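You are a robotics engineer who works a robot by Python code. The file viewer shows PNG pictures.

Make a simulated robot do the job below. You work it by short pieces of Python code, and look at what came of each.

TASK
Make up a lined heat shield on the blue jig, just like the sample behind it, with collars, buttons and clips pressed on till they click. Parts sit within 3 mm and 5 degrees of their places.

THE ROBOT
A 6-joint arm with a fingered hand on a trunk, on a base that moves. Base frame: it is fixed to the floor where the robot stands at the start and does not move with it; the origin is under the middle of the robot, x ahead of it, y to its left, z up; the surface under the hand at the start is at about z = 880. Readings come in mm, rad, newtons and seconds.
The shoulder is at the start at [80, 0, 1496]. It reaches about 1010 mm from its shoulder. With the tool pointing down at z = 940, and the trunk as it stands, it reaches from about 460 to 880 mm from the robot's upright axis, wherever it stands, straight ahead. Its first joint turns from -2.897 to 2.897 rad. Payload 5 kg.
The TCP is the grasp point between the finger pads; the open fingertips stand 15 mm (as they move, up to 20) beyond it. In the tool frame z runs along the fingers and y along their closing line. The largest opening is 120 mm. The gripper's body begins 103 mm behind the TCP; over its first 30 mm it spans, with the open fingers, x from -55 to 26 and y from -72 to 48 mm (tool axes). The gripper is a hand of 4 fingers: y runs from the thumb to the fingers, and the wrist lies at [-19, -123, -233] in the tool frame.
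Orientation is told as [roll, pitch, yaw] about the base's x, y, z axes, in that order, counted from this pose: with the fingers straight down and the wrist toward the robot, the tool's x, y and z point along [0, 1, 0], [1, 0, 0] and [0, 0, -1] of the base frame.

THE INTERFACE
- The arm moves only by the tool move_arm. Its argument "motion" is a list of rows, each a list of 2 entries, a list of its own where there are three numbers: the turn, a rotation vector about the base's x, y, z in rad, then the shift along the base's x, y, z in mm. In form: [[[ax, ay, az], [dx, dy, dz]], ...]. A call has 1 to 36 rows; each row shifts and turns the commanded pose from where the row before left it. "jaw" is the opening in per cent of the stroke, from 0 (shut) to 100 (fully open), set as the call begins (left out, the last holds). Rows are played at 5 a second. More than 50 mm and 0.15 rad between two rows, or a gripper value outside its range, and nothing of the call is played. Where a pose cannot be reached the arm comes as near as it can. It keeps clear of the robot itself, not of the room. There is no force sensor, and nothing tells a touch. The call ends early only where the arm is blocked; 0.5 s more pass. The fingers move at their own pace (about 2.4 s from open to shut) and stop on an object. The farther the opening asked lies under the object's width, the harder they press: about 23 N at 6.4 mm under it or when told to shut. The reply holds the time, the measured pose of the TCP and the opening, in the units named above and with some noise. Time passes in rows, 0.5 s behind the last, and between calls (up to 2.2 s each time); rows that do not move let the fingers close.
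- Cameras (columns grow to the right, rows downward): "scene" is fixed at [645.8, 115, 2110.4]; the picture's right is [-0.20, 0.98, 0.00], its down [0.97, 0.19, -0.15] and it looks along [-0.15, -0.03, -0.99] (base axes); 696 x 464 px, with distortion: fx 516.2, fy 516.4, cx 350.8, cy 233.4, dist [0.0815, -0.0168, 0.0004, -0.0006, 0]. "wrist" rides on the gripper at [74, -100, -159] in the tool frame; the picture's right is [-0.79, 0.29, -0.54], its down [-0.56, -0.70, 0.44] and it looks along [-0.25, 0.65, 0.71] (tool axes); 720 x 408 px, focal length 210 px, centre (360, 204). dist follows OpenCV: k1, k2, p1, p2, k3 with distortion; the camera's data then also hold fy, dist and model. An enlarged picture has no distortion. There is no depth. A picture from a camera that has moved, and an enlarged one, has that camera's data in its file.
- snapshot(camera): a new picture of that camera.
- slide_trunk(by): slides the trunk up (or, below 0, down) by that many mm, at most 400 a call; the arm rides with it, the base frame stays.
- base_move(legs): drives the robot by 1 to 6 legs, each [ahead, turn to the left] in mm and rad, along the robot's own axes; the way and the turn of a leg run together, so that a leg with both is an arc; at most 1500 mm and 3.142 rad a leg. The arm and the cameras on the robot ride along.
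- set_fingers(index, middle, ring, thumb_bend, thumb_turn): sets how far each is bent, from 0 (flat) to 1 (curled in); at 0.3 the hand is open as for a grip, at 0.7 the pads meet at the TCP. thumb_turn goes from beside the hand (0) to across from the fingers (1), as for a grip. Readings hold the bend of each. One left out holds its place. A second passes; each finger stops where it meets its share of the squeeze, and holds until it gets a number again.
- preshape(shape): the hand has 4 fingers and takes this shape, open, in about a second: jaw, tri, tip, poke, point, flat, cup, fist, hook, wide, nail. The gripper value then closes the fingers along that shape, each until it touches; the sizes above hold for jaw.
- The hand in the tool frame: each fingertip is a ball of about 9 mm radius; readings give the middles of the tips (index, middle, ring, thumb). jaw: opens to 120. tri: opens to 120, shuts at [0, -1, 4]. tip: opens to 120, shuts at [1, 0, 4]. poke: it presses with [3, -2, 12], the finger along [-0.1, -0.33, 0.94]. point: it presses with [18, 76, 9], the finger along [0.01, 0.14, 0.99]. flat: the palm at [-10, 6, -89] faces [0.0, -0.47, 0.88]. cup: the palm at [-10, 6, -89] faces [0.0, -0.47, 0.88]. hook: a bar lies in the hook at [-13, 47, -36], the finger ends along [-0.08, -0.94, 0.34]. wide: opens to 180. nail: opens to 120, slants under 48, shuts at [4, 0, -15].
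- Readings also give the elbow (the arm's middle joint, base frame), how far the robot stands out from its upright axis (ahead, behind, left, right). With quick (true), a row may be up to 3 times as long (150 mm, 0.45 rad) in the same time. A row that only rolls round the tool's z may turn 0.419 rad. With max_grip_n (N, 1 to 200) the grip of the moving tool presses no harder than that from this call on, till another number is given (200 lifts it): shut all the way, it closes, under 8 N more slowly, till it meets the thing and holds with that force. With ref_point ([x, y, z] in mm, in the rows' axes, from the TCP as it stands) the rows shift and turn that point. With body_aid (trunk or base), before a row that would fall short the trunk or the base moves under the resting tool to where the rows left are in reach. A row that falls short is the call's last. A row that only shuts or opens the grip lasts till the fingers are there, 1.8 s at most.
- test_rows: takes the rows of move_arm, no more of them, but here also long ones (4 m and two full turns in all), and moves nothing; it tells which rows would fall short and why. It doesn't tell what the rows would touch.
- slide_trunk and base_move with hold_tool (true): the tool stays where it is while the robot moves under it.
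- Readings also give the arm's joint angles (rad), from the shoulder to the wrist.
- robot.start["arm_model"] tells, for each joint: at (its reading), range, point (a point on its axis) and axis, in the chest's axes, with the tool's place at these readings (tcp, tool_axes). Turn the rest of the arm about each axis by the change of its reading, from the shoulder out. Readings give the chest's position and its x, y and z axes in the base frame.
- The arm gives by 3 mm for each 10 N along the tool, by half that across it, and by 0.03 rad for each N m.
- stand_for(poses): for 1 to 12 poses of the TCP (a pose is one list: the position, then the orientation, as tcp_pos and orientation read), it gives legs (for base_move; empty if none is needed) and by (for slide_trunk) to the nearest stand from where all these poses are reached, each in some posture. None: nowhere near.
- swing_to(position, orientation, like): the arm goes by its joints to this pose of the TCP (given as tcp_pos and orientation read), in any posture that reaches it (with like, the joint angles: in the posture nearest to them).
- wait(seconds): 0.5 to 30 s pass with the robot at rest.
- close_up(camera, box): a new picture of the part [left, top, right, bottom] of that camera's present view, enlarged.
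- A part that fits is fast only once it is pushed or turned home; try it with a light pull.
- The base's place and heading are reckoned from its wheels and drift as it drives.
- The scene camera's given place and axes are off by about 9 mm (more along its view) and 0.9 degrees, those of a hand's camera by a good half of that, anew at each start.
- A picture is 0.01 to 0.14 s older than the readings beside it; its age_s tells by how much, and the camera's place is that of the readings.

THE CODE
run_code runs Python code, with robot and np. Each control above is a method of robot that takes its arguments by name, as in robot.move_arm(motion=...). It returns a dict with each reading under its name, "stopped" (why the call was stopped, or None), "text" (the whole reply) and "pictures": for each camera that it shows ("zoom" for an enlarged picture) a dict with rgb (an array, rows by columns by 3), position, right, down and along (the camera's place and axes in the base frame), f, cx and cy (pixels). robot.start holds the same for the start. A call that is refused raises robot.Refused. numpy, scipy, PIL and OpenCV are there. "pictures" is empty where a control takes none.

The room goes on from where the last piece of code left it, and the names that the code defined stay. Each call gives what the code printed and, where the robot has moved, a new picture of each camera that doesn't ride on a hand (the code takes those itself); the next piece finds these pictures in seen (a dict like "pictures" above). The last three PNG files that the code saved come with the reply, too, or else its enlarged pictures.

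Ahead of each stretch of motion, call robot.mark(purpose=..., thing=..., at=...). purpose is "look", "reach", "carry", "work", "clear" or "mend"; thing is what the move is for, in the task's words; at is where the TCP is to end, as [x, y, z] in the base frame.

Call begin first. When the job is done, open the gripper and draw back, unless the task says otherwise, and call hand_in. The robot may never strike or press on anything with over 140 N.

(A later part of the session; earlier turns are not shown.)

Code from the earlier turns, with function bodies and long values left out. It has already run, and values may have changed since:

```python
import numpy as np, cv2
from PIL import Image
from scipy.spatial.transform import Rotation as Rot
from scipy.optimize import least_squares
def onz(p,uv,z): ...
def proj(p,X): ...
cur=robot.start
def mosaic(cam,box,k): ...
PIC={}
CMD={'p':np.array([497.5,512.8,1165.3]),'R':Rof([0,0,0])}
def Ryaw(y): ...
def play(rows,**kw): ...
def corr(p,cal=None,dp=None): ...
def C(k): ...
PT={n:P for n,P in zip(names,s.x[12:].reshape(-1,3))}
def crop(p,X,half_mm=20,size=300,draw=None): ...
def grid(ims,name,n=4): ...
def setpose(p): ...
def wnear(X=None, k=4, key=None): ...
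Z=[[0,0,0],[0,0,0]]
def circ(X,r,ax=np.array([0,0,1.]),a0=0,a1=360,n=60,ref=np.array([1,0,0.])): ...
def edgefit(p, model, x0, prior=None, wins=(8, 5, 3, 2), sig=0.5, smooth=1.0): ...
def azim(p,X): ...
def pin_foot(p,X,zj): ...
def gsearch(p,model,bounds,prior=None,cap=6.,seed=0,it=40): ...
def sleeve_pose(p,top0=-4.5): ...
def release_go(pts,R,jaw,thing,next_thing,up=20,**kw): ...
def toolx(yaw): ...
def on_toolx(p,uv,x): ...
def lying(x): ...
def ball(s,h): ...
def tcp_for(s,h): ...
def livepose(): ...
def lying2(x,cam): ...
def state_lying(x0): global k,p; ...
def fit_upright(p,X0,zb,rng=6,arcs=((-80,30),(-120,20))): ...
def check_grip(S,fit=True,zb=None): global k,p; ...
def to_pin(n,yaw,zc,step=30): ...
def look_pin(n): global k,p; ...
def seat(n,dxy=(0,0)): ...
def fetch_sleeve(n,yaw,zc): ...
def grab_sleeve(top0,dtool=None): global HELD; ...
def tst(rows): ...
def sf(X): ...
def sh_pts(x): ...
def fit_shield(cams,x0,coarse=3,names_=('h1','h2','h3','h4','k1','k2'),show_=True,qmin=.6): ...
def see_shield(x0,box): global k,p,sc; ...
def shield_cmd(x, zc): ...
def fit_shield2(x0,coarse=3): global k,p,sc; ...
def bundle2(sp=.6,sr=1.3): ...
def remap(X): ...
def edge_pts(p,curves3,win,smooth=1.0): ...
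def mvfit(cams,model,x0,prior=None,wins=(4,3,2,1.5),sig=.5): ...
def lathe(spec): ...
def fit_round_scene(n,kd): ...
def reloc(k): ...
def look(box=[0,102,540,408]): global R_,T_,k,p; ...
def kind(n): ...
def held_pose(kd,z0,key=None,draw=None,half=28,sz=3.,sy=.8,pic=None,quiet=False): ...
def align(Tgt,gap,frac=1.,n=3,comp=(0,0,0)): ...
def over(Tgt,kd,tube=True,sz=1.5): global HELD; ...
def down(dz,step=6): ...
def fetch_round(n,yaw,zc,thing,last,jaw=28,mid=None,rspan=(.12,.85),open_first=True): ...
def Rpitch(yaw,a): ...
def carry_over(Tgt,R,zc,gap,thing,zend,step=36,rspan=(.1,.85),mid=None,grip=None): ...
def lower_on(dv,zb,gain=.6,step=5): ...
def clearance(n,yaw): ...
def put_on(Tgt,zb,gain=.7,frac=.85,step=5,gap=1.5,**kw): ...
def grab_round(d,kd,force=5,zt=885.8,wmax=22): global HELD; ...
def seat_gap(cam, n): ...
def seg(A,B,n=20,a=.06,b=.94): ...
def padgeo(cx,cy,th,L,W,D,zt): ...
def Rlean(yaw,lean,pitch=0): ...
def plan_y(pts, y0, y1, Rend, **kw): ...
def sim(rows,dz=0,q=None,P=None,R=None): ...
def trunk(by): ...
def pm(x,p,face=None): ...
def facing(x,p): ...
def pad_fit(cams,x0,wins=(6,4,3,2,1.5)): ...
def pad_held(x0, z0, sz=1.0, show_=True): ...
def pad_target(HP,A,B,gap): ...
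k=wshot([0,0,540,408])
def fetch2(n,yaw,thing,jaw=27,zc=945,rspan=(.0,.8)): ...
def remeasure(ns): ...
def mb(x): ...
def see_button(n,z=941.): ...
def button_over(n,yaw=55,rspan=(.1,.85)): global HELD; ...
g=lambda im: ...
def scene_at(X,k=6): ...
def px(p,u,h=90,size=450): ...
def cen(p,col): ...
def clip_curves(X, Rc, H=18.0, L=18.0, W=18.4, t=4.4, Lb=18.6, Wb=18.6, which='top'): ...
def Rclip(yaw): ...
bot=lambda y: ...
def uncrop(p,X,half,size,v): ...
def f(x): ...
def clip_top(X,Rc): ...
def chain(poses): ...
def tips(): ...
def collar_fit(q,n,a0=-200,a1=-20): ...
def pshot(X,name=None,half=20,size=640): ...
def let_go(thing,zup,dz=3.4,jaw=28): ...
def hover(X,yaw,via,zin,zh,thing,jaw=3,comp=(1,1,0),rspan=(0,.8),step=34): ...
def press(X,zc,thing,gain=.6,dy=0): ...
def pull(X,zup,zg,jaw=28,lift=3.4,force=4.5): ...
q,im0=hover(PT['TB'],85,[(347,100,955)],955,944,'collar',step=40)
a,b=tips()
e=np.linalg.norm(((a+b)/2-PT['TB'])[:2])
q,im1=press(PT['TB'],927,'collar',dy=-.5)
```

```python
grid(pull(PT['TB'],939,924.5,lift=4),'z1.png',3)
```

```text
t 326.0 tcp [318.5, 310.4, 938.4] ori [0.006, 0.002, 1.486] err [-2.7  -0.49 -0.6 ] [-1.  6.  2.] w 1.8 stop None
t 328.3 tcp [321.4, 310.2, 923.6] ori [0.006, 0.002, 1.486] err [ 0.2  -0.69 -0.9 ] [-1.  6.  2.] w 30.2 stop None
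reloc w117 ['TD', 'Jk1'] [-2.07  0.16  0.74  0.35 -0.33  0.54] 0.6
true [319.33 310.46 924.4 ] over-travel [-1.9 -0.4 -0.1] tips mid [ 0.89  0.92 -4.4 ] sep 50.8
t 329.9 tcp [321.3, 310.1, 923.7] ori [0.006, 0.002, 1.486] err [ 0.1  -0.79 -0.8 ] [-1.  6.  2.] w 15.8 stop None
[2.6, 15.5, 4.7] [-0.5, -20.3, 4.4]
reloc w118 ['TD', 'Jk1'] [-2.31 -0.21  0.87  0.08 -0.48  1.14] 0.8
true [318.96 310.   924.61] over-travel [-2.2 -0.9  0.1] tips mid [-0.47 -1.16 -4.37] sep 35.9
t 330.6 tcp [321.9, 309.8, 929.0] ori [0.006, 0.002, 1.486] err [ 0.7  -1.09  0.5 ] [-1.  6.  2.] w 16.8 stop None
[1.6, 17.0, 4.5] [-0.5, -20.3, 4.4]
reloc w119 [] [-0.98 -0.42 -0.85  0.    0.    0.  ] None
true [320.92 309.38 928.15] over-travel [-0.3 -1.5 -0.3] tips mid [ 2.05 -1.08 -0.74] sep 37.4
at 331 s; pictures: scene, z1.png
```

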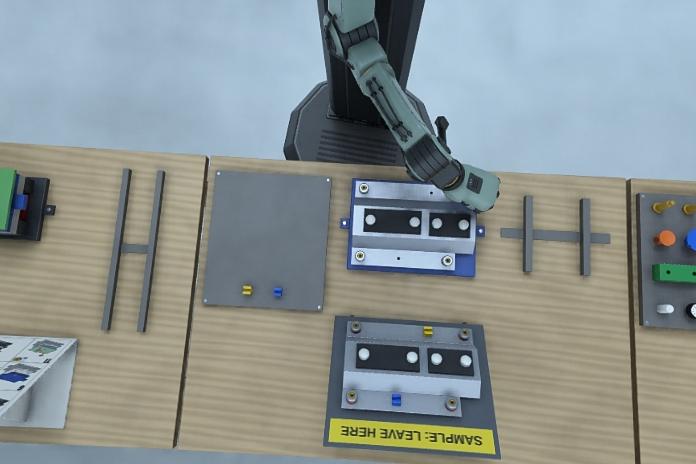

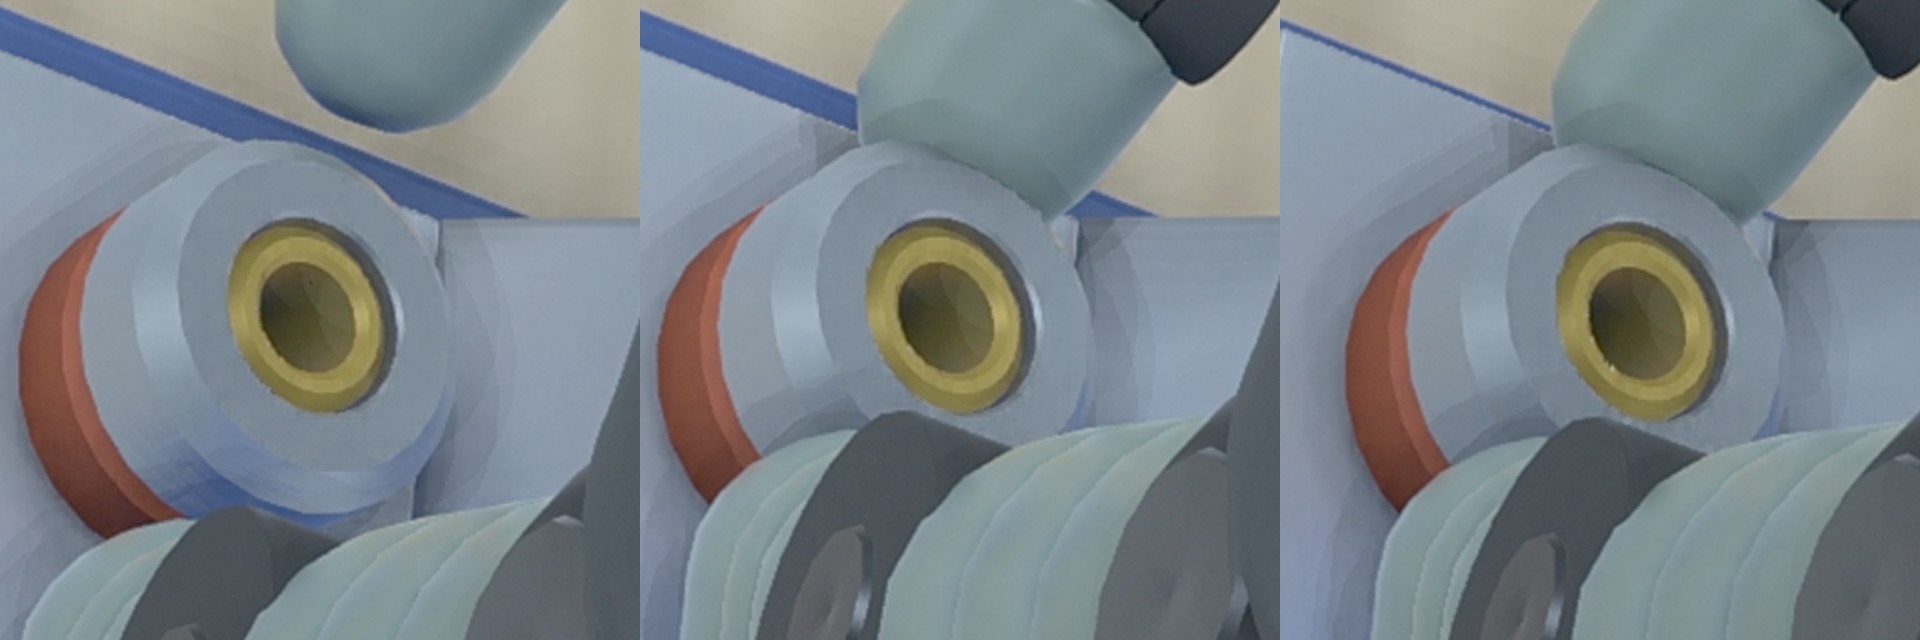

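```python
let_go('collar',948,dz=4)
c=CMD['p'].copy()
q,im0=hover(PT['TD'],85,[(c[0]+8,c[1],976)],976,944,'collar',step=36)
a,b=tips();e=np.linalg.norm(((a+b)/2-PT['TD'])[:2])
assert e<3.5
q,im1=press(PT['TD'],927,'collar',dy=-.5)
grid([im0,im1],'z1.png',2)
```

```text
t 331.1 tcp [320.1, 310.2, 925.0] ori [0.006, 0.002, 1.486] err [-1.1  -0.69  0.5 ] [-1.  6.  2.] w 16.8 stop None
t 333.6 tcp [321.2, 309.1, 948.7] ori [0.004, 0.002, 1.486] err [-0.   -1.79  0.7 ] [-2.  4.  2.] w 31.6 stop None
t 335.9 tcp [484.1, 289.5, 943.7] ori [0.006, 0.002, 1.486] err [ 0.19 -1.85 -0.3 ] [-1.  6.  2.] w 5.5 stop None
[3.2, 10.6, 5.5] [-0.2, -12.7, 4.3]
reloc w120 ['Jk1', 'Jk2'] [-1.36 -0.64 -1.37  0.08  0.71  0.27] 0.1
true [482.61 288.9  942.28] over-travel [-1.3 -2.5 -1.7] tips mid [-0.89 -2.07 12.95] sep 23.6
t 337.6 tcp [485.1, 290.8, 935.2] ori [0.001, 0.001, 1.486] err [ 0.68 -1.49  8.2 ] [-1.  1.  2.] w 5.0 stop None
[3.3, 8.9, 3.9] [0.2, -10.4, 3.1]
reloc w121 ['Jk1', 'Jk2'] [-1.2   0.13 -1.11 -0.21  0.82 -0.68] 0.5
true [483.84 290.84 934.  ] over-travel [-0.6 -1.4  7. ] tips mid [0.14 0.2  6.05] sep 19.6
at 338 s; pictures: scene, z1.png
```

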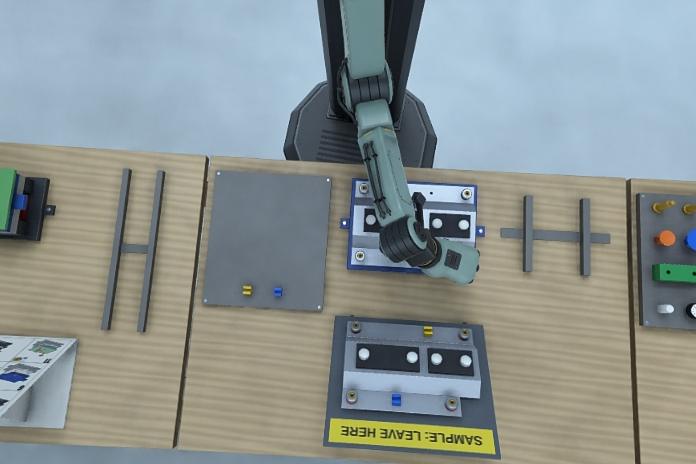

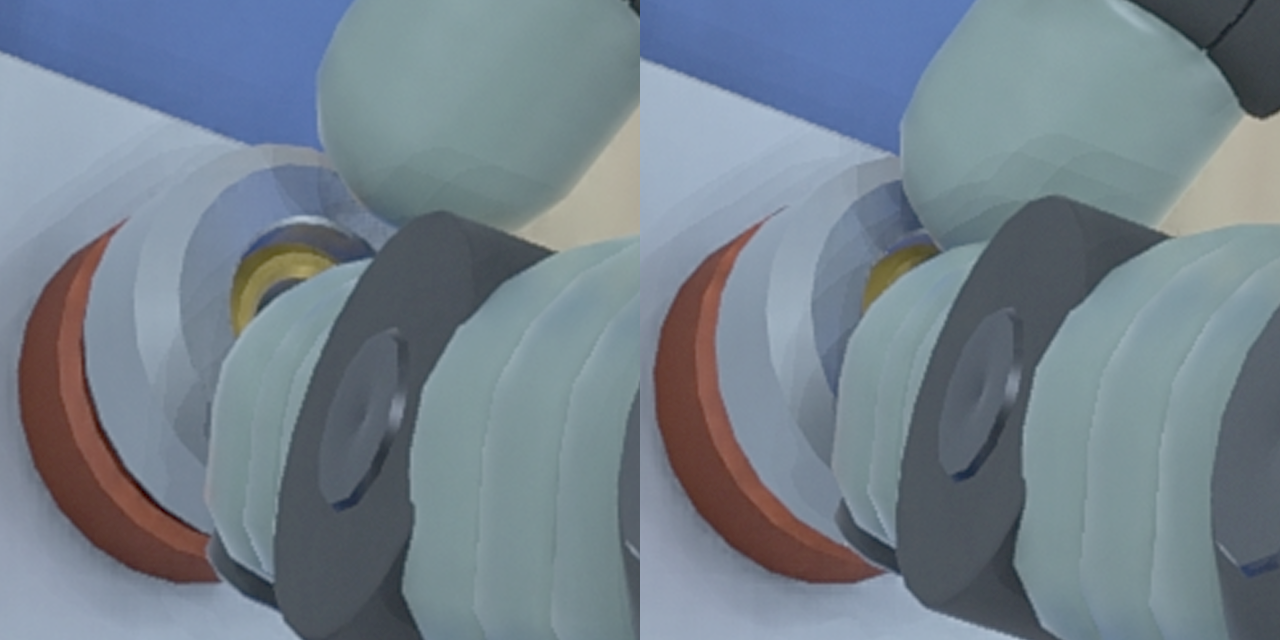

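```python
grid(pull(PT['TD'],939,924.5,lift=3.6),'z1.png',3)
```

```text
t 338.7 tcp [483.7, 290.2, 940.5] ori [0.004, 0.001, 1.487] err [-0.72 -2.09  1.5 ] [-1.  4.  3.] w 4.7 stop None
t 340.8 tcp [484.3, 289.2, 924.6] ori [0.008, 0.002, 1.489] err [-0.12 -3.09  0.1 ] [-1.  8.  5.] w 33.3 stop None
reloc w122 ['Jk1', 'Jk2'] [-1.21  0.13 -0.76 -0.37  0.47 -2.34] 0.4
true [483.24 289.08 923.76] over-travel [-1.2 -3.2 -0.7] tips mid [ 1.49 -0.83 -4.34] sep 51.4
t 342.5 tcp [484.5, 289.2, 925.0] ori [0.005, 0.001, 1.486] err [ 0.08 -3.09  0.5 ] [-1.  5.  2.] w 18.6 stop None
[1.9, 18.2, 4.4] [0.0, -19.3, 4.4]
reloc w123 ['Jk1', 'Jk2'] [-1.05 -0.04 -0.59 -0.46  0.45 -0.03] 0.1
true [483.38 289.08 924.34] over-travel [-1.  -3.2 -0.2] tips mid [ 0.48 -1.43 -4.51] sep 37.5
t 343.2 tcp [483.3, 290.9, 926.9] ori [0.005, 0.003, 1.486] err [-1.12 -1.39 -1.2 ] [-3.  5.  2.] w 17.9 stop None
[1.9, 18.2, 4.4] [0.0, -19.3, 4.4]
reloc w124 [] [1.47 0.09 0.46 0.   0.   0.  ] None
true [484.77 290.99 927.36] over-travel [ 0.3 -1.3 -0.7] tips mid [ 1.87  0.47 -1.49] sep 37.5
at 343 s; pictures: scene, z1.png
```

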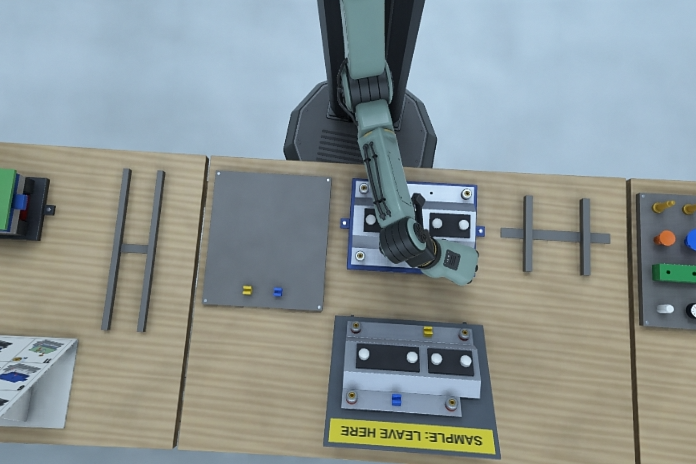

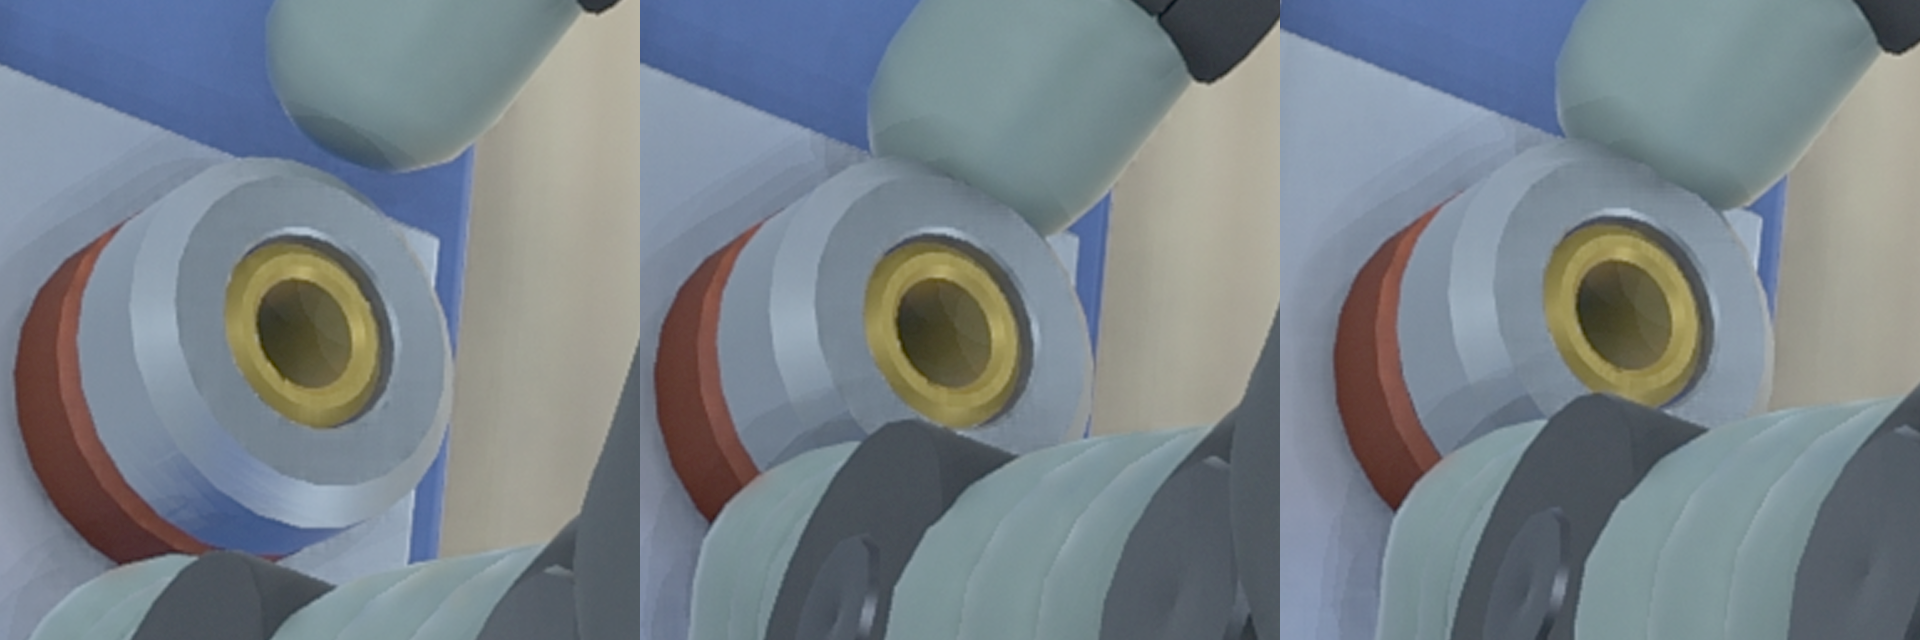

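```python
let_go('collar',950,dz=3.6)
def button_xy(n,z=941.):
    sc=scene_at(PT[n]);a=azim(sc,PT[n]);m=lambda x:[circ([x[0],x[1],z+8.2],10.95,a0=a+80,a1=a+280,n=40),circ([x[0],x[1],z+.4],10.95,a0=a-70,a1=a+70,n=30)]
    x,s_=gsearch(sc,m,[(PT[n][0]-4,PT[n][0]+4),(PT[n][1]-4,PT[n][1]+4)],it=15);x,q,E=edgefit(sc,m,x,wins=(.7,.5),sig=.15)
    print('button on',n,x-PT[n][:2],round(q,2));return x,q,sc
BT={};BSC={}
for n in('Jst4','Jst3','Jst2','Jst1'):
    x,ql,BSC[n]=button_xy(n);BT[n]=np.r_[x if ql>.85 else PT[n][:2],948.]
remeasure(['Jk1','Jk2','TA','TB','TC'])
R=Ryaw(62);c=CMD['p'];ps=[((c[0],c[1],980),R)]
for n in('Jst4','Jst3','Jst2','Jst1'):ps+=[(np.r_[BT[n][:2],978],R),(np.r_[BT[n][:2],946],R),(np.r_[BT[n][:2],978],R)]
print(tst(chain(ps)))
q,im0=hover(BT['Jst4'],62,[(c[0]-5,c[1],980)],978,969,'button',jaw=0,rspan=(.2,.9),step=24)
grid([im0],'z1.png',1)
```

```text
t 343.8 tcp [482.5, 290.2, 924.8] ori [0.003, 0.001, 1.486] err [-1.92 -2.09  0.3 ] [-1.  3.  2.] w 18.1 stop None
t 346.2 tcp [483.1, 290.9, 951.4] ori [0.003, 0.001, 1.486] err [-1.32 -1.39  1.4 ] [-1.  3.  2.] w 32.6 stop None
button on Jst4 [-0.81 -0.15] 0.97
button on Jst3 [0.37 0.9 ] 1.0
button on Jst2 [-3.11 -4.4 ] 0.5
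button on Jst1 [0.35 0.31] 1.0
Jk1 [328.02 229.32 906.55] [0.27 0.55 0.  ] 3.55 0.93
Jk2 not seen
TA [349.37  70.92 924.45] [0.12 0.01 0.  ] 4.2 0.94
TB [318.36 309.04 924.45] [0.2  0.19 0.  ] 4.16 1.0
TC [508.31  91.86 924.45] [0.39 0.45 0.  ] 4.15 1.0
OK
t 348.3 tcp [398.5, 307.9, 969.7] ori [0.001, 0.004, 1.089] err [-1.28 -2.26  0.7 ] [-3.  3.  7.] w 0.0 stop None
[4.0, 3.3, 4.8] [0.1, -9.2, 4.2]
reloc w125 ['scrR', 'Jk1', 'Jk2'] [-0.47 -0.28 -0.29  1.84  0.7  -2.96] 1.0
true [398.08 307.59 969.43] over-travel [-1.7 -2.6  0.4] tips mid [-2.83 -3.35 16.95] sep 13.1
at 349 s; pictures: scene, z1.png
```

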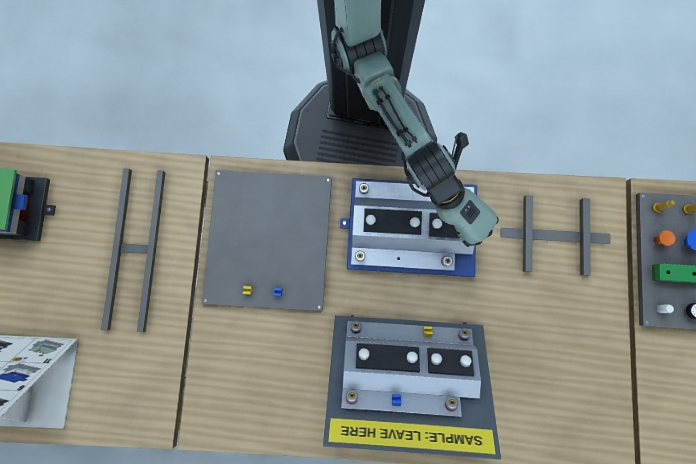

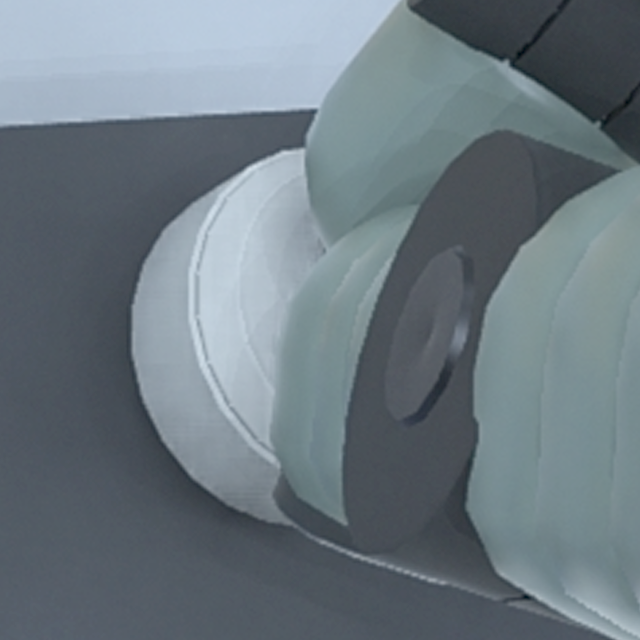

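```python
def press(X,zc,thing,gain=.6,dy=0,w=(.1,.16,.22,.2,.18,.14)):
    a,b=tips();e=np.array(X)-(a+b)/2+R_@[0,dy,0];e[2]=0
    if np.linalg.norm(e)<.6:e*=0
    h=CMD['p'][2]-zc;c=CMD['p'];robot.mark(purpose='work',thing=thing,at=[c[0],c[1],float(zc+7.5)])
    rows=[[[0,0,0],(e*gain*l+[0,0,-h*w_]).tolist()] for l,w_ in zip((.7,.3,0,0,0,0),w)]
    t=tst(rows);assert t=='OK',t
    play(rows,max_grip_n=200);print(cur['fingertips'][0],cur['fingertips'][3])
    return pshot(np.array(X))
q,im1=press(BT['Jst4'],952,'button',gain=.75)
grid([im0,im1],'z1.png',2)
```

```text
t 350.3 tcp [400.5, 311.0, 961.7] ori [-0.002, -0.008, 1.083] err [-1.41 -1.68  9.7 ] [ 6. -6.  1.] w 0.0 stop None
[2.8, 4.7, 5.4] [-2.0, -8.7, 3.8]
reloc w126 ['scrR', 'Jk1', 'Jk2'] [ 0.09 -0.25  1.46  0.93  1.4  -4.01] 2.6
true [400.59 310.45 963.05] over-travel [-1.3 -2.2 11.1] tips mid [ 1.6  -0.37 10.44] sep 14.3
at 350 s; pictures: scene, z1.png
```

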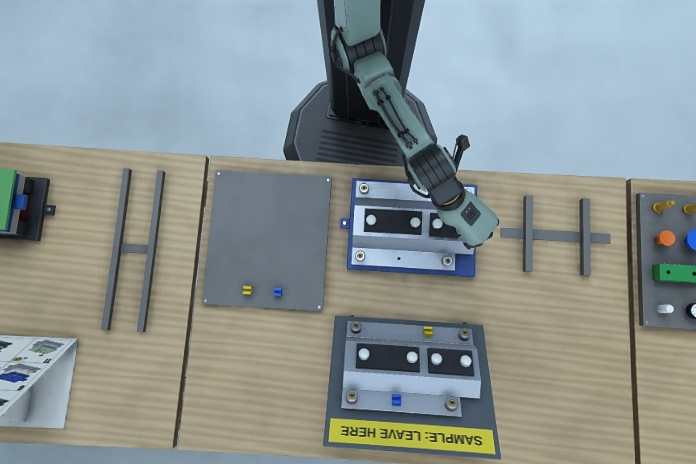

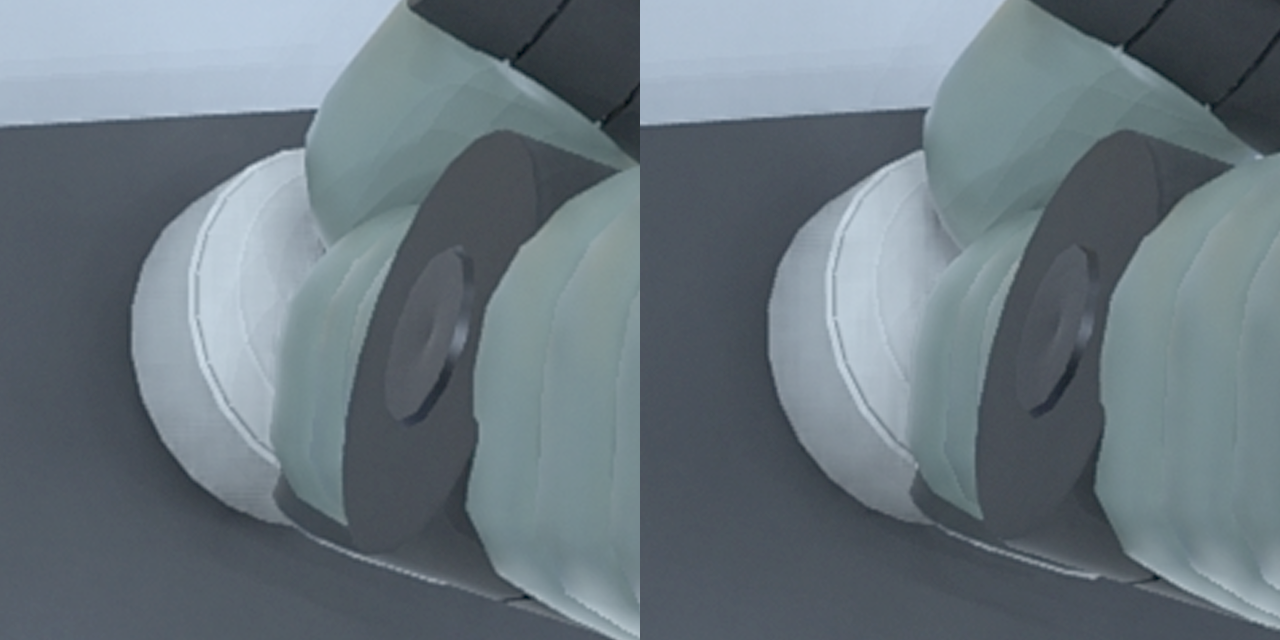

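```python
SS=corr(mosaic('scene',[400,335,490,385],6))
print(SS['rgb'].shape)
Image.fromarray(cv2.resize(g(SS['rgb']),None,fx=2,fy=2,interpolation=cv2.INTER_CUBIC)).save('z1.png')
# neighbour button (not pressed) and this one, from the hand camera
q3=wnear(key=k,X=BT['Jst3'],k=6)
grid([g(crop(q3,BT['Jst3']-[0,0,4],30,700)),g(crop(q,BT['Jst4']-[0,0,4],30,700))],'z2.png',2)
print([ (kk,np.round(PIC[kk]['position'])) for kk in list(PIC)[:12]])
```

```text
(460, 696, 3)
[('s0', array([ 646.,  115., 2110.])), ('w0', array([ 397.,  586., 1324.])), ('w1', array([ 348.,  375., 1219.])), ('w2', array([ 344.,  111., 1168.])), ('s2', array([ 646.,  115., 2110.])), ('w3', array([ 365.,  -97., 1142.])), ('w4', array([ 346.,  -81., 1104.])), ('w5', array([ 395.,   44., 1103.])), ('w6', array([ 395.,   42., 1096.])), ('w7', array([ 363., -121., 1078.])), ('w8', array([ 366.,  241., 1104.])), ('w9', array([ 414.,    9., 1097.]))]
at 350 s; pictures: z1.png, z2.png
```

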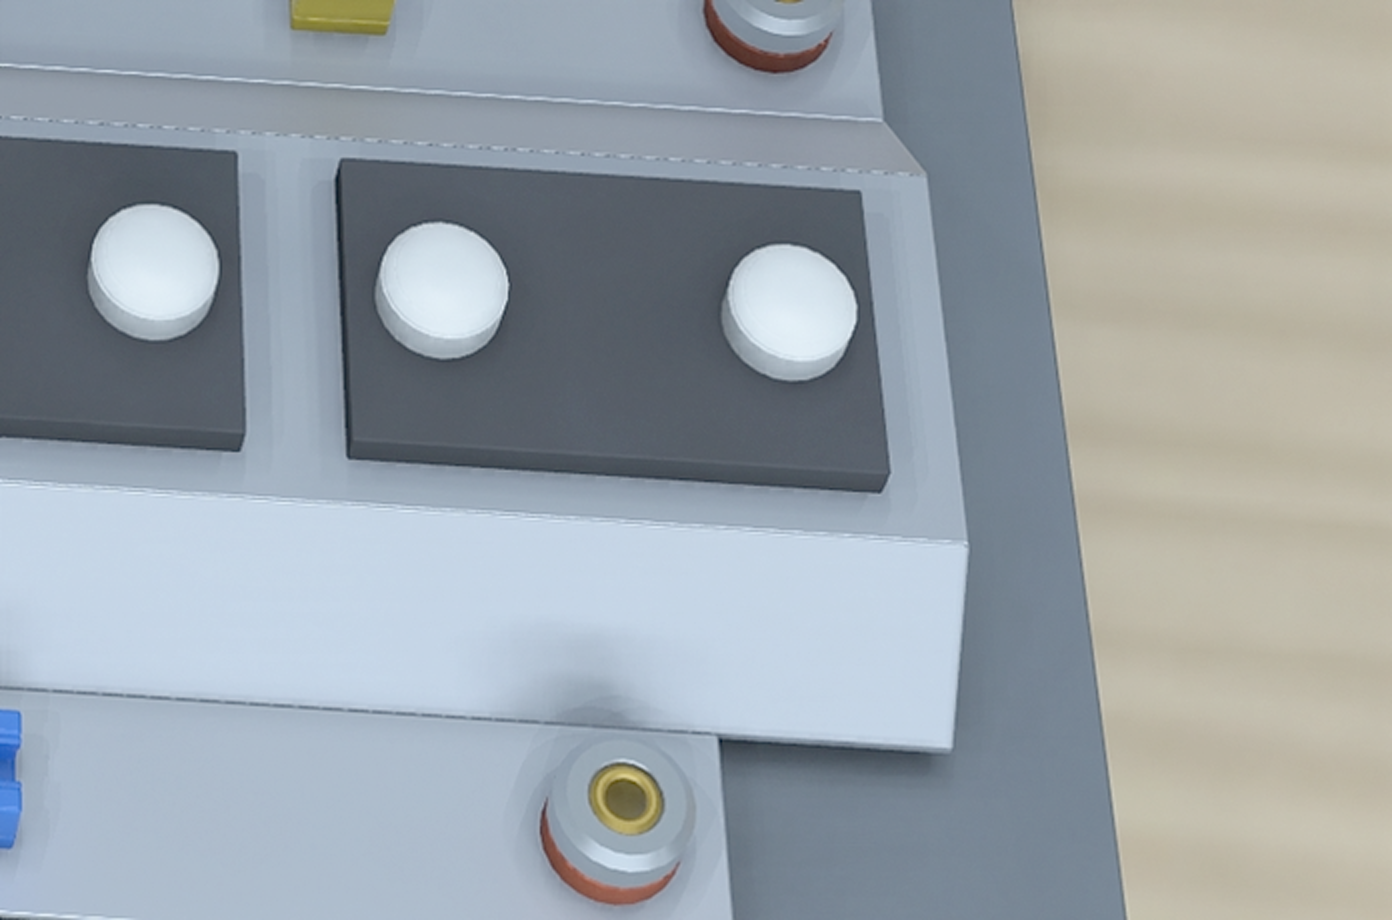

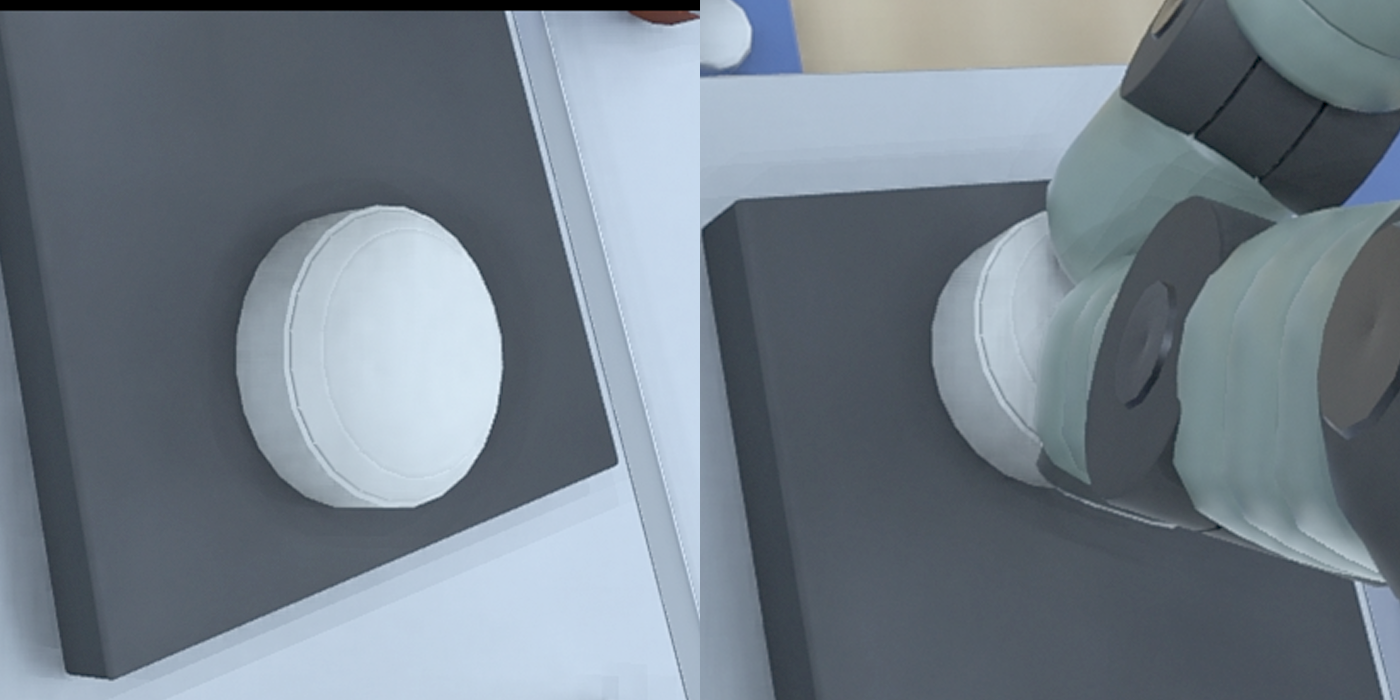

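```python
sc3=BSC['Jst3']
Ys=np.radians(7.47);U=np.array([-np.sin(Ys),np.cos(Ys),0]);V=np.array([np.cos(Ys),np.sin(Ys),0])
# pad corners from hand picks
c_w=[uncrop(q3,BT['Jst3']-[0,0,4],30,700,v) for v in((112,679),(619,464))]
for u in c_w:
    print([np.round(onz(q3,u,z),2) for z in(938.5,939.5,940.5)])
grid([g(crop(sc3,[402,275,939],62,900))],'z1.png',1)
def bmodel(cam,x,cs=None):
    a=azim(cam,np.array([x[0],x[1],x[2]]))
    return [circ([x[0],x[1],x[2]+8.3],10.85,a0=a+110,a1=a+250,n=30),circ([x[0],x[1],x[2]+.45],10.93,a0=a-70,a1=a+70,n=30)]
for z in(939.3,940.3,941.3):
    xs,qs,_=edgefit(sc3,lambda x:bmodel(sc3,[x[0],x[1],z]),BT['Jst3'][:2],wins=(.7,.5),sig=.15)
    xw,qw,_=edgefit(q3,lambda x:bmodel(q3,[x[0],x[1],z]),BT['Jst3'][:2],wins=(12,6,3,2))
    print(z,xs,qs,xw,qw)
```

```text
[array([383.72, 230.41, 938.5 ]), array([383.2 , 230.55, 939.5 ]), array([382.68, 230.69, 940.5 ])]
[array([437.55, 237.25, 938.5 ]), array([436.73, 237.35, 939.5 ]), array([435.91, 237.46, 940.5 ])]
939.3 [405.36 250.36] 1.0 [408.07 249.83] 0.5833333333333334
940.3 [405.55 250.23] 1.0 [407.32 249.46] 0.8
941.3 [405.75 250.11] 1.0 [406.67 249.62] 1.0
at 350 s; pictures: z1.png
```

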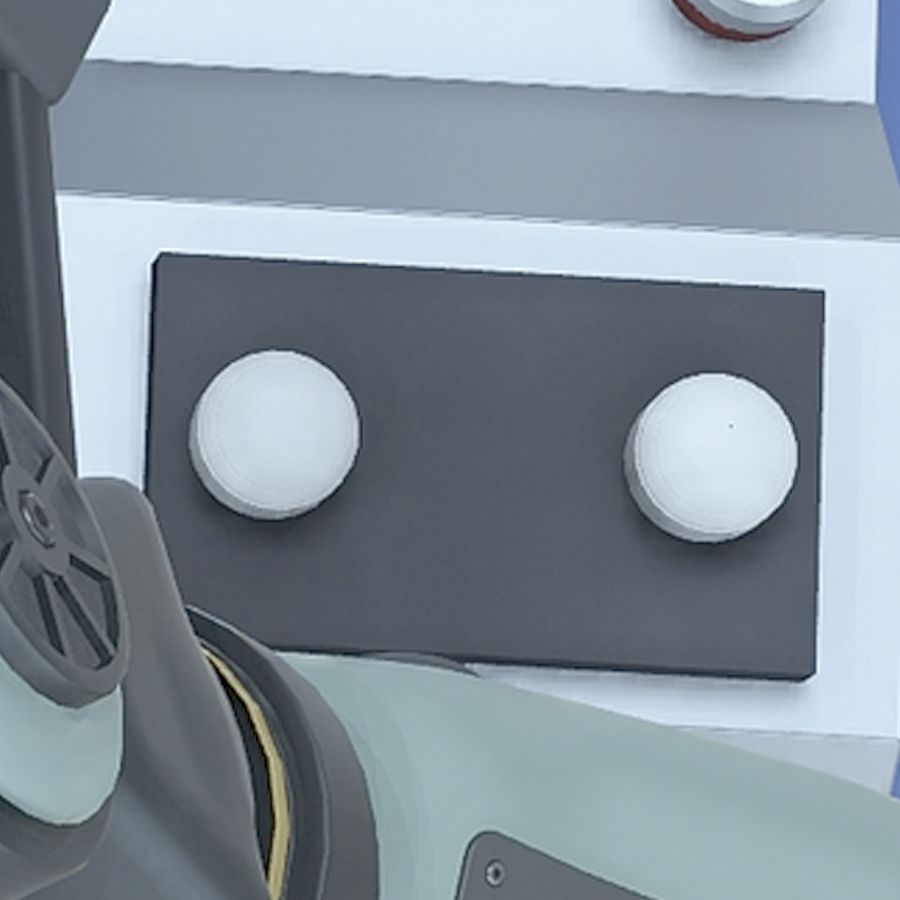

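```python
cs=uncrop(sc3,[402,275,939],62,900,(160,252))
for z in(938.5,939.5,940.5,941.5):print(z,onz(sc3,cs,z).round(2),onz(q3,c_w[0],z).round(2))
for z in(941.3,942.3,943.3):
    xs,qs,_=edgefit(sc3,lambda x:bmodel(sc3,[x[0],x[1],z]),BT['Jst3'][:2],wins=(.7,.5),sig=.15)
    xw,qw,_=edgefit(q3,lambda x:bmodel(q3,[x[0],x[1],z]),[406.5,249.6],wins=(12,6,3,2))
    print(z,xs,qs,xw,qw)
# sample: pad top rectangle and buttons in its own frame
uv=np.array([(342,159),(861,191),(889,473),(351,441)])/2+.25
cj=[onz(sc3,uncrop(sc3,[402,275,939],62,900,v),939.5) for v in((160,252),(825,291),(816,672))]
print('pad size',np.linalg.norm(cj[1]-cj[0]),np.linalg.norm(cj[2]-cj[1]))
print('button rel pad corner (u,v):',[( (np.r_[x,0]-cj[0])@U,(np.r_[x,0]-cj[0])@V) for x in([405.75,250.11],BT['Jst4'][:2])])
```

```text
938.5 [382.   231.34 938.5 ] [383.72 230.41 938.5 ]
939.5 [382.22 231.23 939.5 ] [383.2  230.55 939.5 ]
940.5 [382.44 231.13 940.5 ] [382.68 230.69 940.5 ]
941.5 [382.66 231.03 941.5 ] [382.16 230.83 941.5 ]
941.3 [405.75 250.11] 1.0 [406.67 249.62] 1.0
942.3 [405.96 249.99] 1.0 [406.01 249.67] 1.0
943.3 [406.15 249.87] 1.0 [405.35 249.7 ] 1.0
pad size 91.66848970133576 53.24864751441989
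button rel pad corner (u,v): [(np.float64(15.656595006500758), np.float64(25.787512864572818)), (np.float64(75.36860824511838), np.float64(25.510432561889505))]
at 350 s; pictures: none, as the robot has not moved
```

```python
def pad_edges(x,z,L=91.7,W=53.25):
    a=np.radians(x[2]);u=np.array([-np.sin(a),np.cos(a),0]);v=np.array([np.cos(a),np.sin(a),0]);O=np.array([x[0],x[1],z])
    return O,u,v
def gap4(q):
    # +y end edge and near (-x) lower edge of the short pad against the button's near lower rim
    m=lambda x:[seg(cj[1]+[x[0],x[1],0],cj[2]+[x[0],x[1],0],20,.05,.4),seg(cj[0]+[x[0],x[1],-7.8],cj[1]+[x[0],x[1],-7.8],30,.45,.95)]
    xp,qp,_=edgefit(q,m,[0,0],wins=(10,5,3,2))
    X=np.r_[BT['Jst4'][:2],941.];a=azim(q,X)
    mb=lambda x:[circ([X[0]+xp[0],X[1]+xp[1]+x[1],x[0]+.45],10.93,a0=a-75,a1=a+40,n=40)]
    xb,qb,_=edgefit(q,mb,[941,0],wins=(10,5,3,2))
    print('pad shift',xp,qp,'button bottom',xb,qb)
    return g(crop(q,X,36,600,[(np.vstack(m(xp)+mb(xb))[::2],(255,0,0))]))
ims=[gap4(C('w125')),gap4(C('w126'))]
# sample
n_=np.array([-.525,-.069,.848]);n_/=np.linalg.norm(n_);Us=U-n_*(U@n_);Us/=np.linalg.norm(Us);Vs=np.cross(Us,n_)
def srect(x):
    Rr=Rot.from_rotvec(x[3:6]/100).as_matrix();u,v=Rr@Us,Rr@Vs;O=x[:3];P=[O+u*a*91.7/2+v*b*53.25/2 for a,b in((-1,-1),(1,-1),(1,1),(-1,1))]
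    return P,u,v,Rr@n_
s=least_squares(lambda x:np.r_[(np.array([proj(SS,P) for P in srect(x)[0]])-uv).ravel(),x[3:6]*.5],[720,300,1000,0,0,0]);print(s.x,np.abs(s.fun).max())
ms=lambda x:[seg(srect(x)[0][i],srect(x)[0][(i+1)%4],25) for i in range(4)]
xs,qs,_=edgefit(SS,ms,s.x,prior=lambda x:x[3:6]*1.,wins=(.7,.5),sig=.15);print(xs,qs)
P,u,v,nn=srect(xs);dr=[]
for su in(-1,1):
    ref=SS['position']-xs[:3]
    mb=lambda x:[circ(xs[:3]+u*x[0]+nn*(x[1]+8.3),10.85,nn,110,250,30,ref),circ(xs[:3]+u*x[0]+nn*(x[1]+.45),10.93,nn,-70,70,30,ref)]
    x,_=gsearch(SS,mb,[(su*30-3,su*30+3),(-3,5)],it=15);x,qb,_=edgefit(SS,mb,x,wins=(.7,.5),sig=.15);print('sample button u,gap',x,qb);dr+=mb(x)
ims.append(g(crop(SS,xs[:3],55,600,[(np.vstack(dr+ms(xs))[::2],(255,0,0))])))
grid(ims,'z1.png',3)
```

```text
pad shift [0.86 0.06] 1.0 button bottom [941.43  -0.31] 1.0
pad shift [0.93 0.28] 1.0 button bottom [940.83  -0.29] 1.0
[696.5  318.47 994.1    0.63   1.22   0.2 ] 0.6087002227854865
[ 696.06  317.23 1000.83   -1.18    1.5    -0.17] 0.93
sample button u,gap [-30.     0.34] 1.0
sample button u,gap [29.83  0.37] 1.0
at 350 s; pictures: z1.png
```

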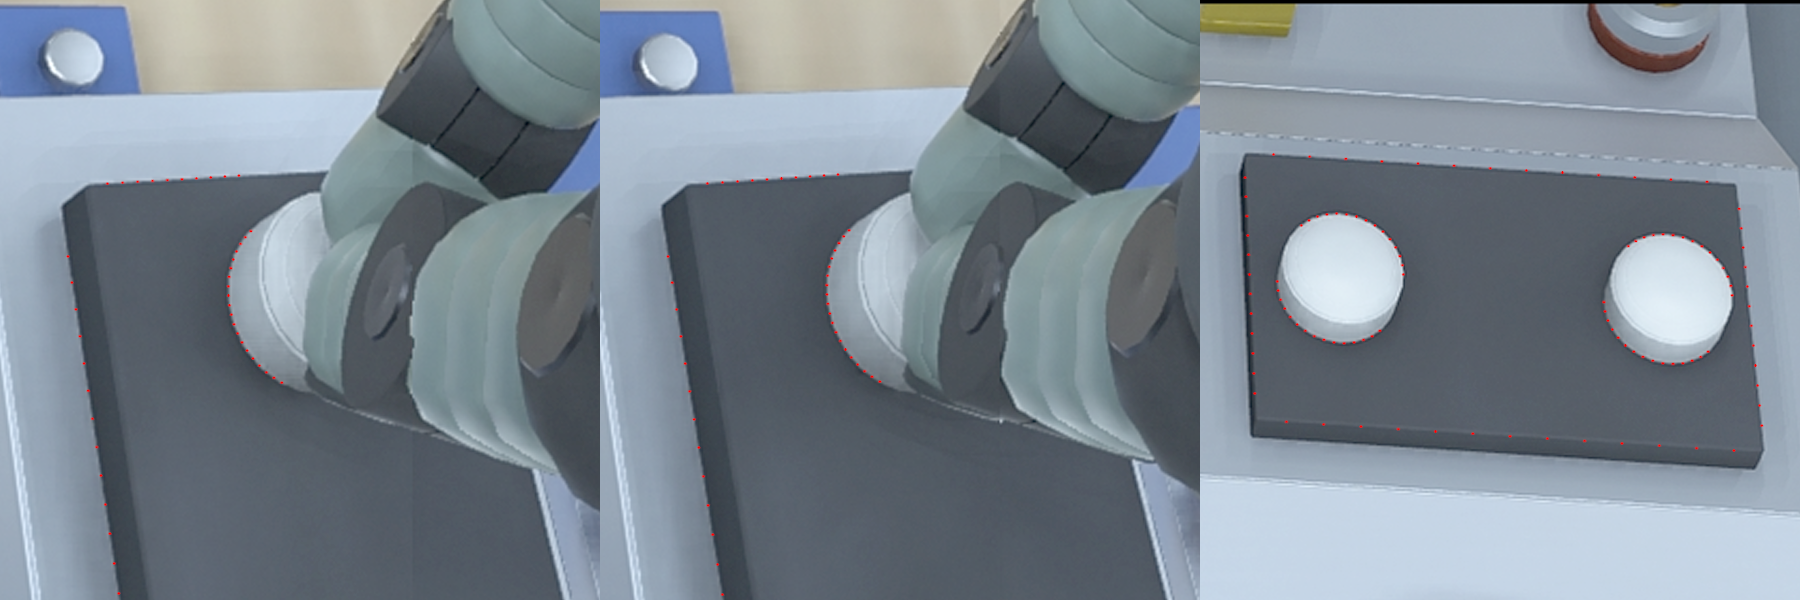

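```python
play([[[0,0,0],[0,0,-2.]]]*2);print(cur['fingertips'][0],cur['fingertips'][3])
q,im2=pshot(BT['Jst4']);grid([gap4(C(k))],'z1.png',1)
```

```text
t 351.2 tcp [401.6, 312.1, 962.6] ori [-0.002, -0.007, 1.079] err [-0.31 -0.58 14.6 ] [ 5. -5. -3.] w 0.0 stop None
[3.6, 3.3, 5.2] [-2.0, -8.7, 3.8]
reloc w127 ['scrR', 'Jk1', 'Jk2'] [-0.54 -0.9   0.06  1.46  1.45 -1.6 ] 3.3
true [400.92 311.25 962.57] over-travel [-1.  -1.4 14.6] tips mid [ 1.24 -0.   10.05] sep 13.3
pad shift [1.   0.35] 1.0 button bottom [940.81  -0.29] 1.0
at 351 s; pictures: scene, z1.png
```

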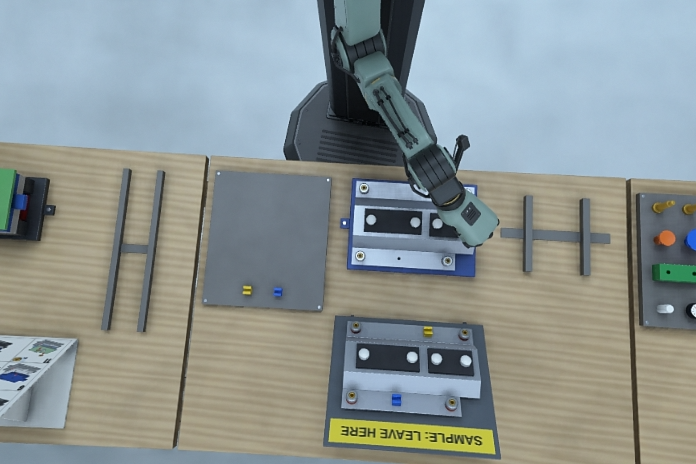

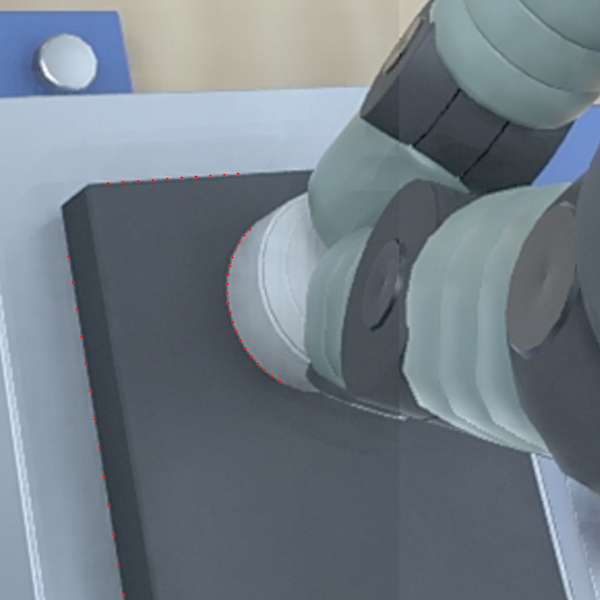

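```python
def pull(X,zup,zg,jaw=28,lift=3.4,force=4.5,half=20,lat=(0,0)):
    h=zup-CMD['p'][2];play([[[0,0,0],[0,0,h*w]] for w in(.4,.4,.2)])
    h=zup-zg;play([Z,Z,Z]+[[[0,0,0],[lat[0]*w,lat[1]*w,-h*w]] for w in(.25,.45,.3)],jaw=jaw)
    q0,i0=pshot(X,half=half);ks=[k]
    play([Z,Z,Z],jaw=0,max_grip_n=force);print(cur['fingertips'][0],cur['fingertips'][3])
    q1,i1=pshot(X,half=half);ks.append(k)
    play([[[0,0,0],[0,0,lift/2]]]*2);print(cur['fingertips'][0],cur['fingertips'][3])
    q2,i2=pshot(X,half=half);ks.append(k);PULL[:]=[q0,q1,q2];return [i0,i1,i2]
PULL=[]
grid(pull(BT['Jst4'],967,952.5,jaw=26,lift=4,half=32,lat=(-1,-1)),'z1.png',3)
for q_ in PULL:gap4(q_)
```

```text
t 352.3 tcp [401.0, 310.7, 967.9] ori [0.004, 0.002, 1.081] err [-0.91 -1.98  0.9 ] [ 0.  4. -1.] w 0.0 stop None
t 355.0 tcp [400.1, 309.4, 956.3] ori [0.004, 0.003, 1.081] err [-0.81 -2.28  3.8 ] [-1.  5. -1.] w 30.0 stop None
reloc w128 ['scrR', 'Jk1', 'Jk2'] [-0.5   0.87 -1.35  0.07 -0.12 -3.76] 1.1
true [399.81 309.87 954.97] over-travel [-1.1 -1.8  2.5] tips mid [ 1.1  -0.08  2.78] sep 50.5
t 356.7 tcp [400.4, 309.9, 956.5] ori [0.002, 0.0, 1.081] err [-0.51 -1.78  4.  ] [ 1.  2. -1.] w 14.8 stop None
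[1.6, 15.2, 5.5] [1.1, -20.2, 4.2]
reloc w129 ['scrR', 'TB', 'Jk1', 'Jk2'] [-0.39  0.72 -1.51  0.57  0.48 -4.32] 1.3
true [400.16 310.23 954.96] over-travel [-0.7 -1.4  2.5] tips mid [ 0.06 -0.6   2.12] sep 35.4
t 357.4 tcp [400.5, 309.0, 957.1] ori [0.004, 0.003, 1.081] err [-0.41 -2.68  0.6 ] [-1.  5. -1.] w 13.6 stop None
[1.6, 15.2, 5.5] [0.1, -19.9, 4.7]
reloc w130 ['scrR', 'Jk1', 'Jk2'] [-0.44  1.31 -0.78  0.28  0.27 -3.77] 1.0
true [400.22 309.94 956.3 ] over-travel [-0.7 -1.7 -0.2] tips mid [ 0.61 -1.01  3.21] sep 35.1
pad shift [0.74 0.11] 0.86 button bottom [941.23  -0.44] 0.875
pad shift [0.91 0.14] 0.86 button bottom [940.9   -0.53] 0.8
pad shift [0.93 0.22] 0.86 button bottom [940.95  -0.53] 0.8
at 357 s; pictures: scene, z1.png
```

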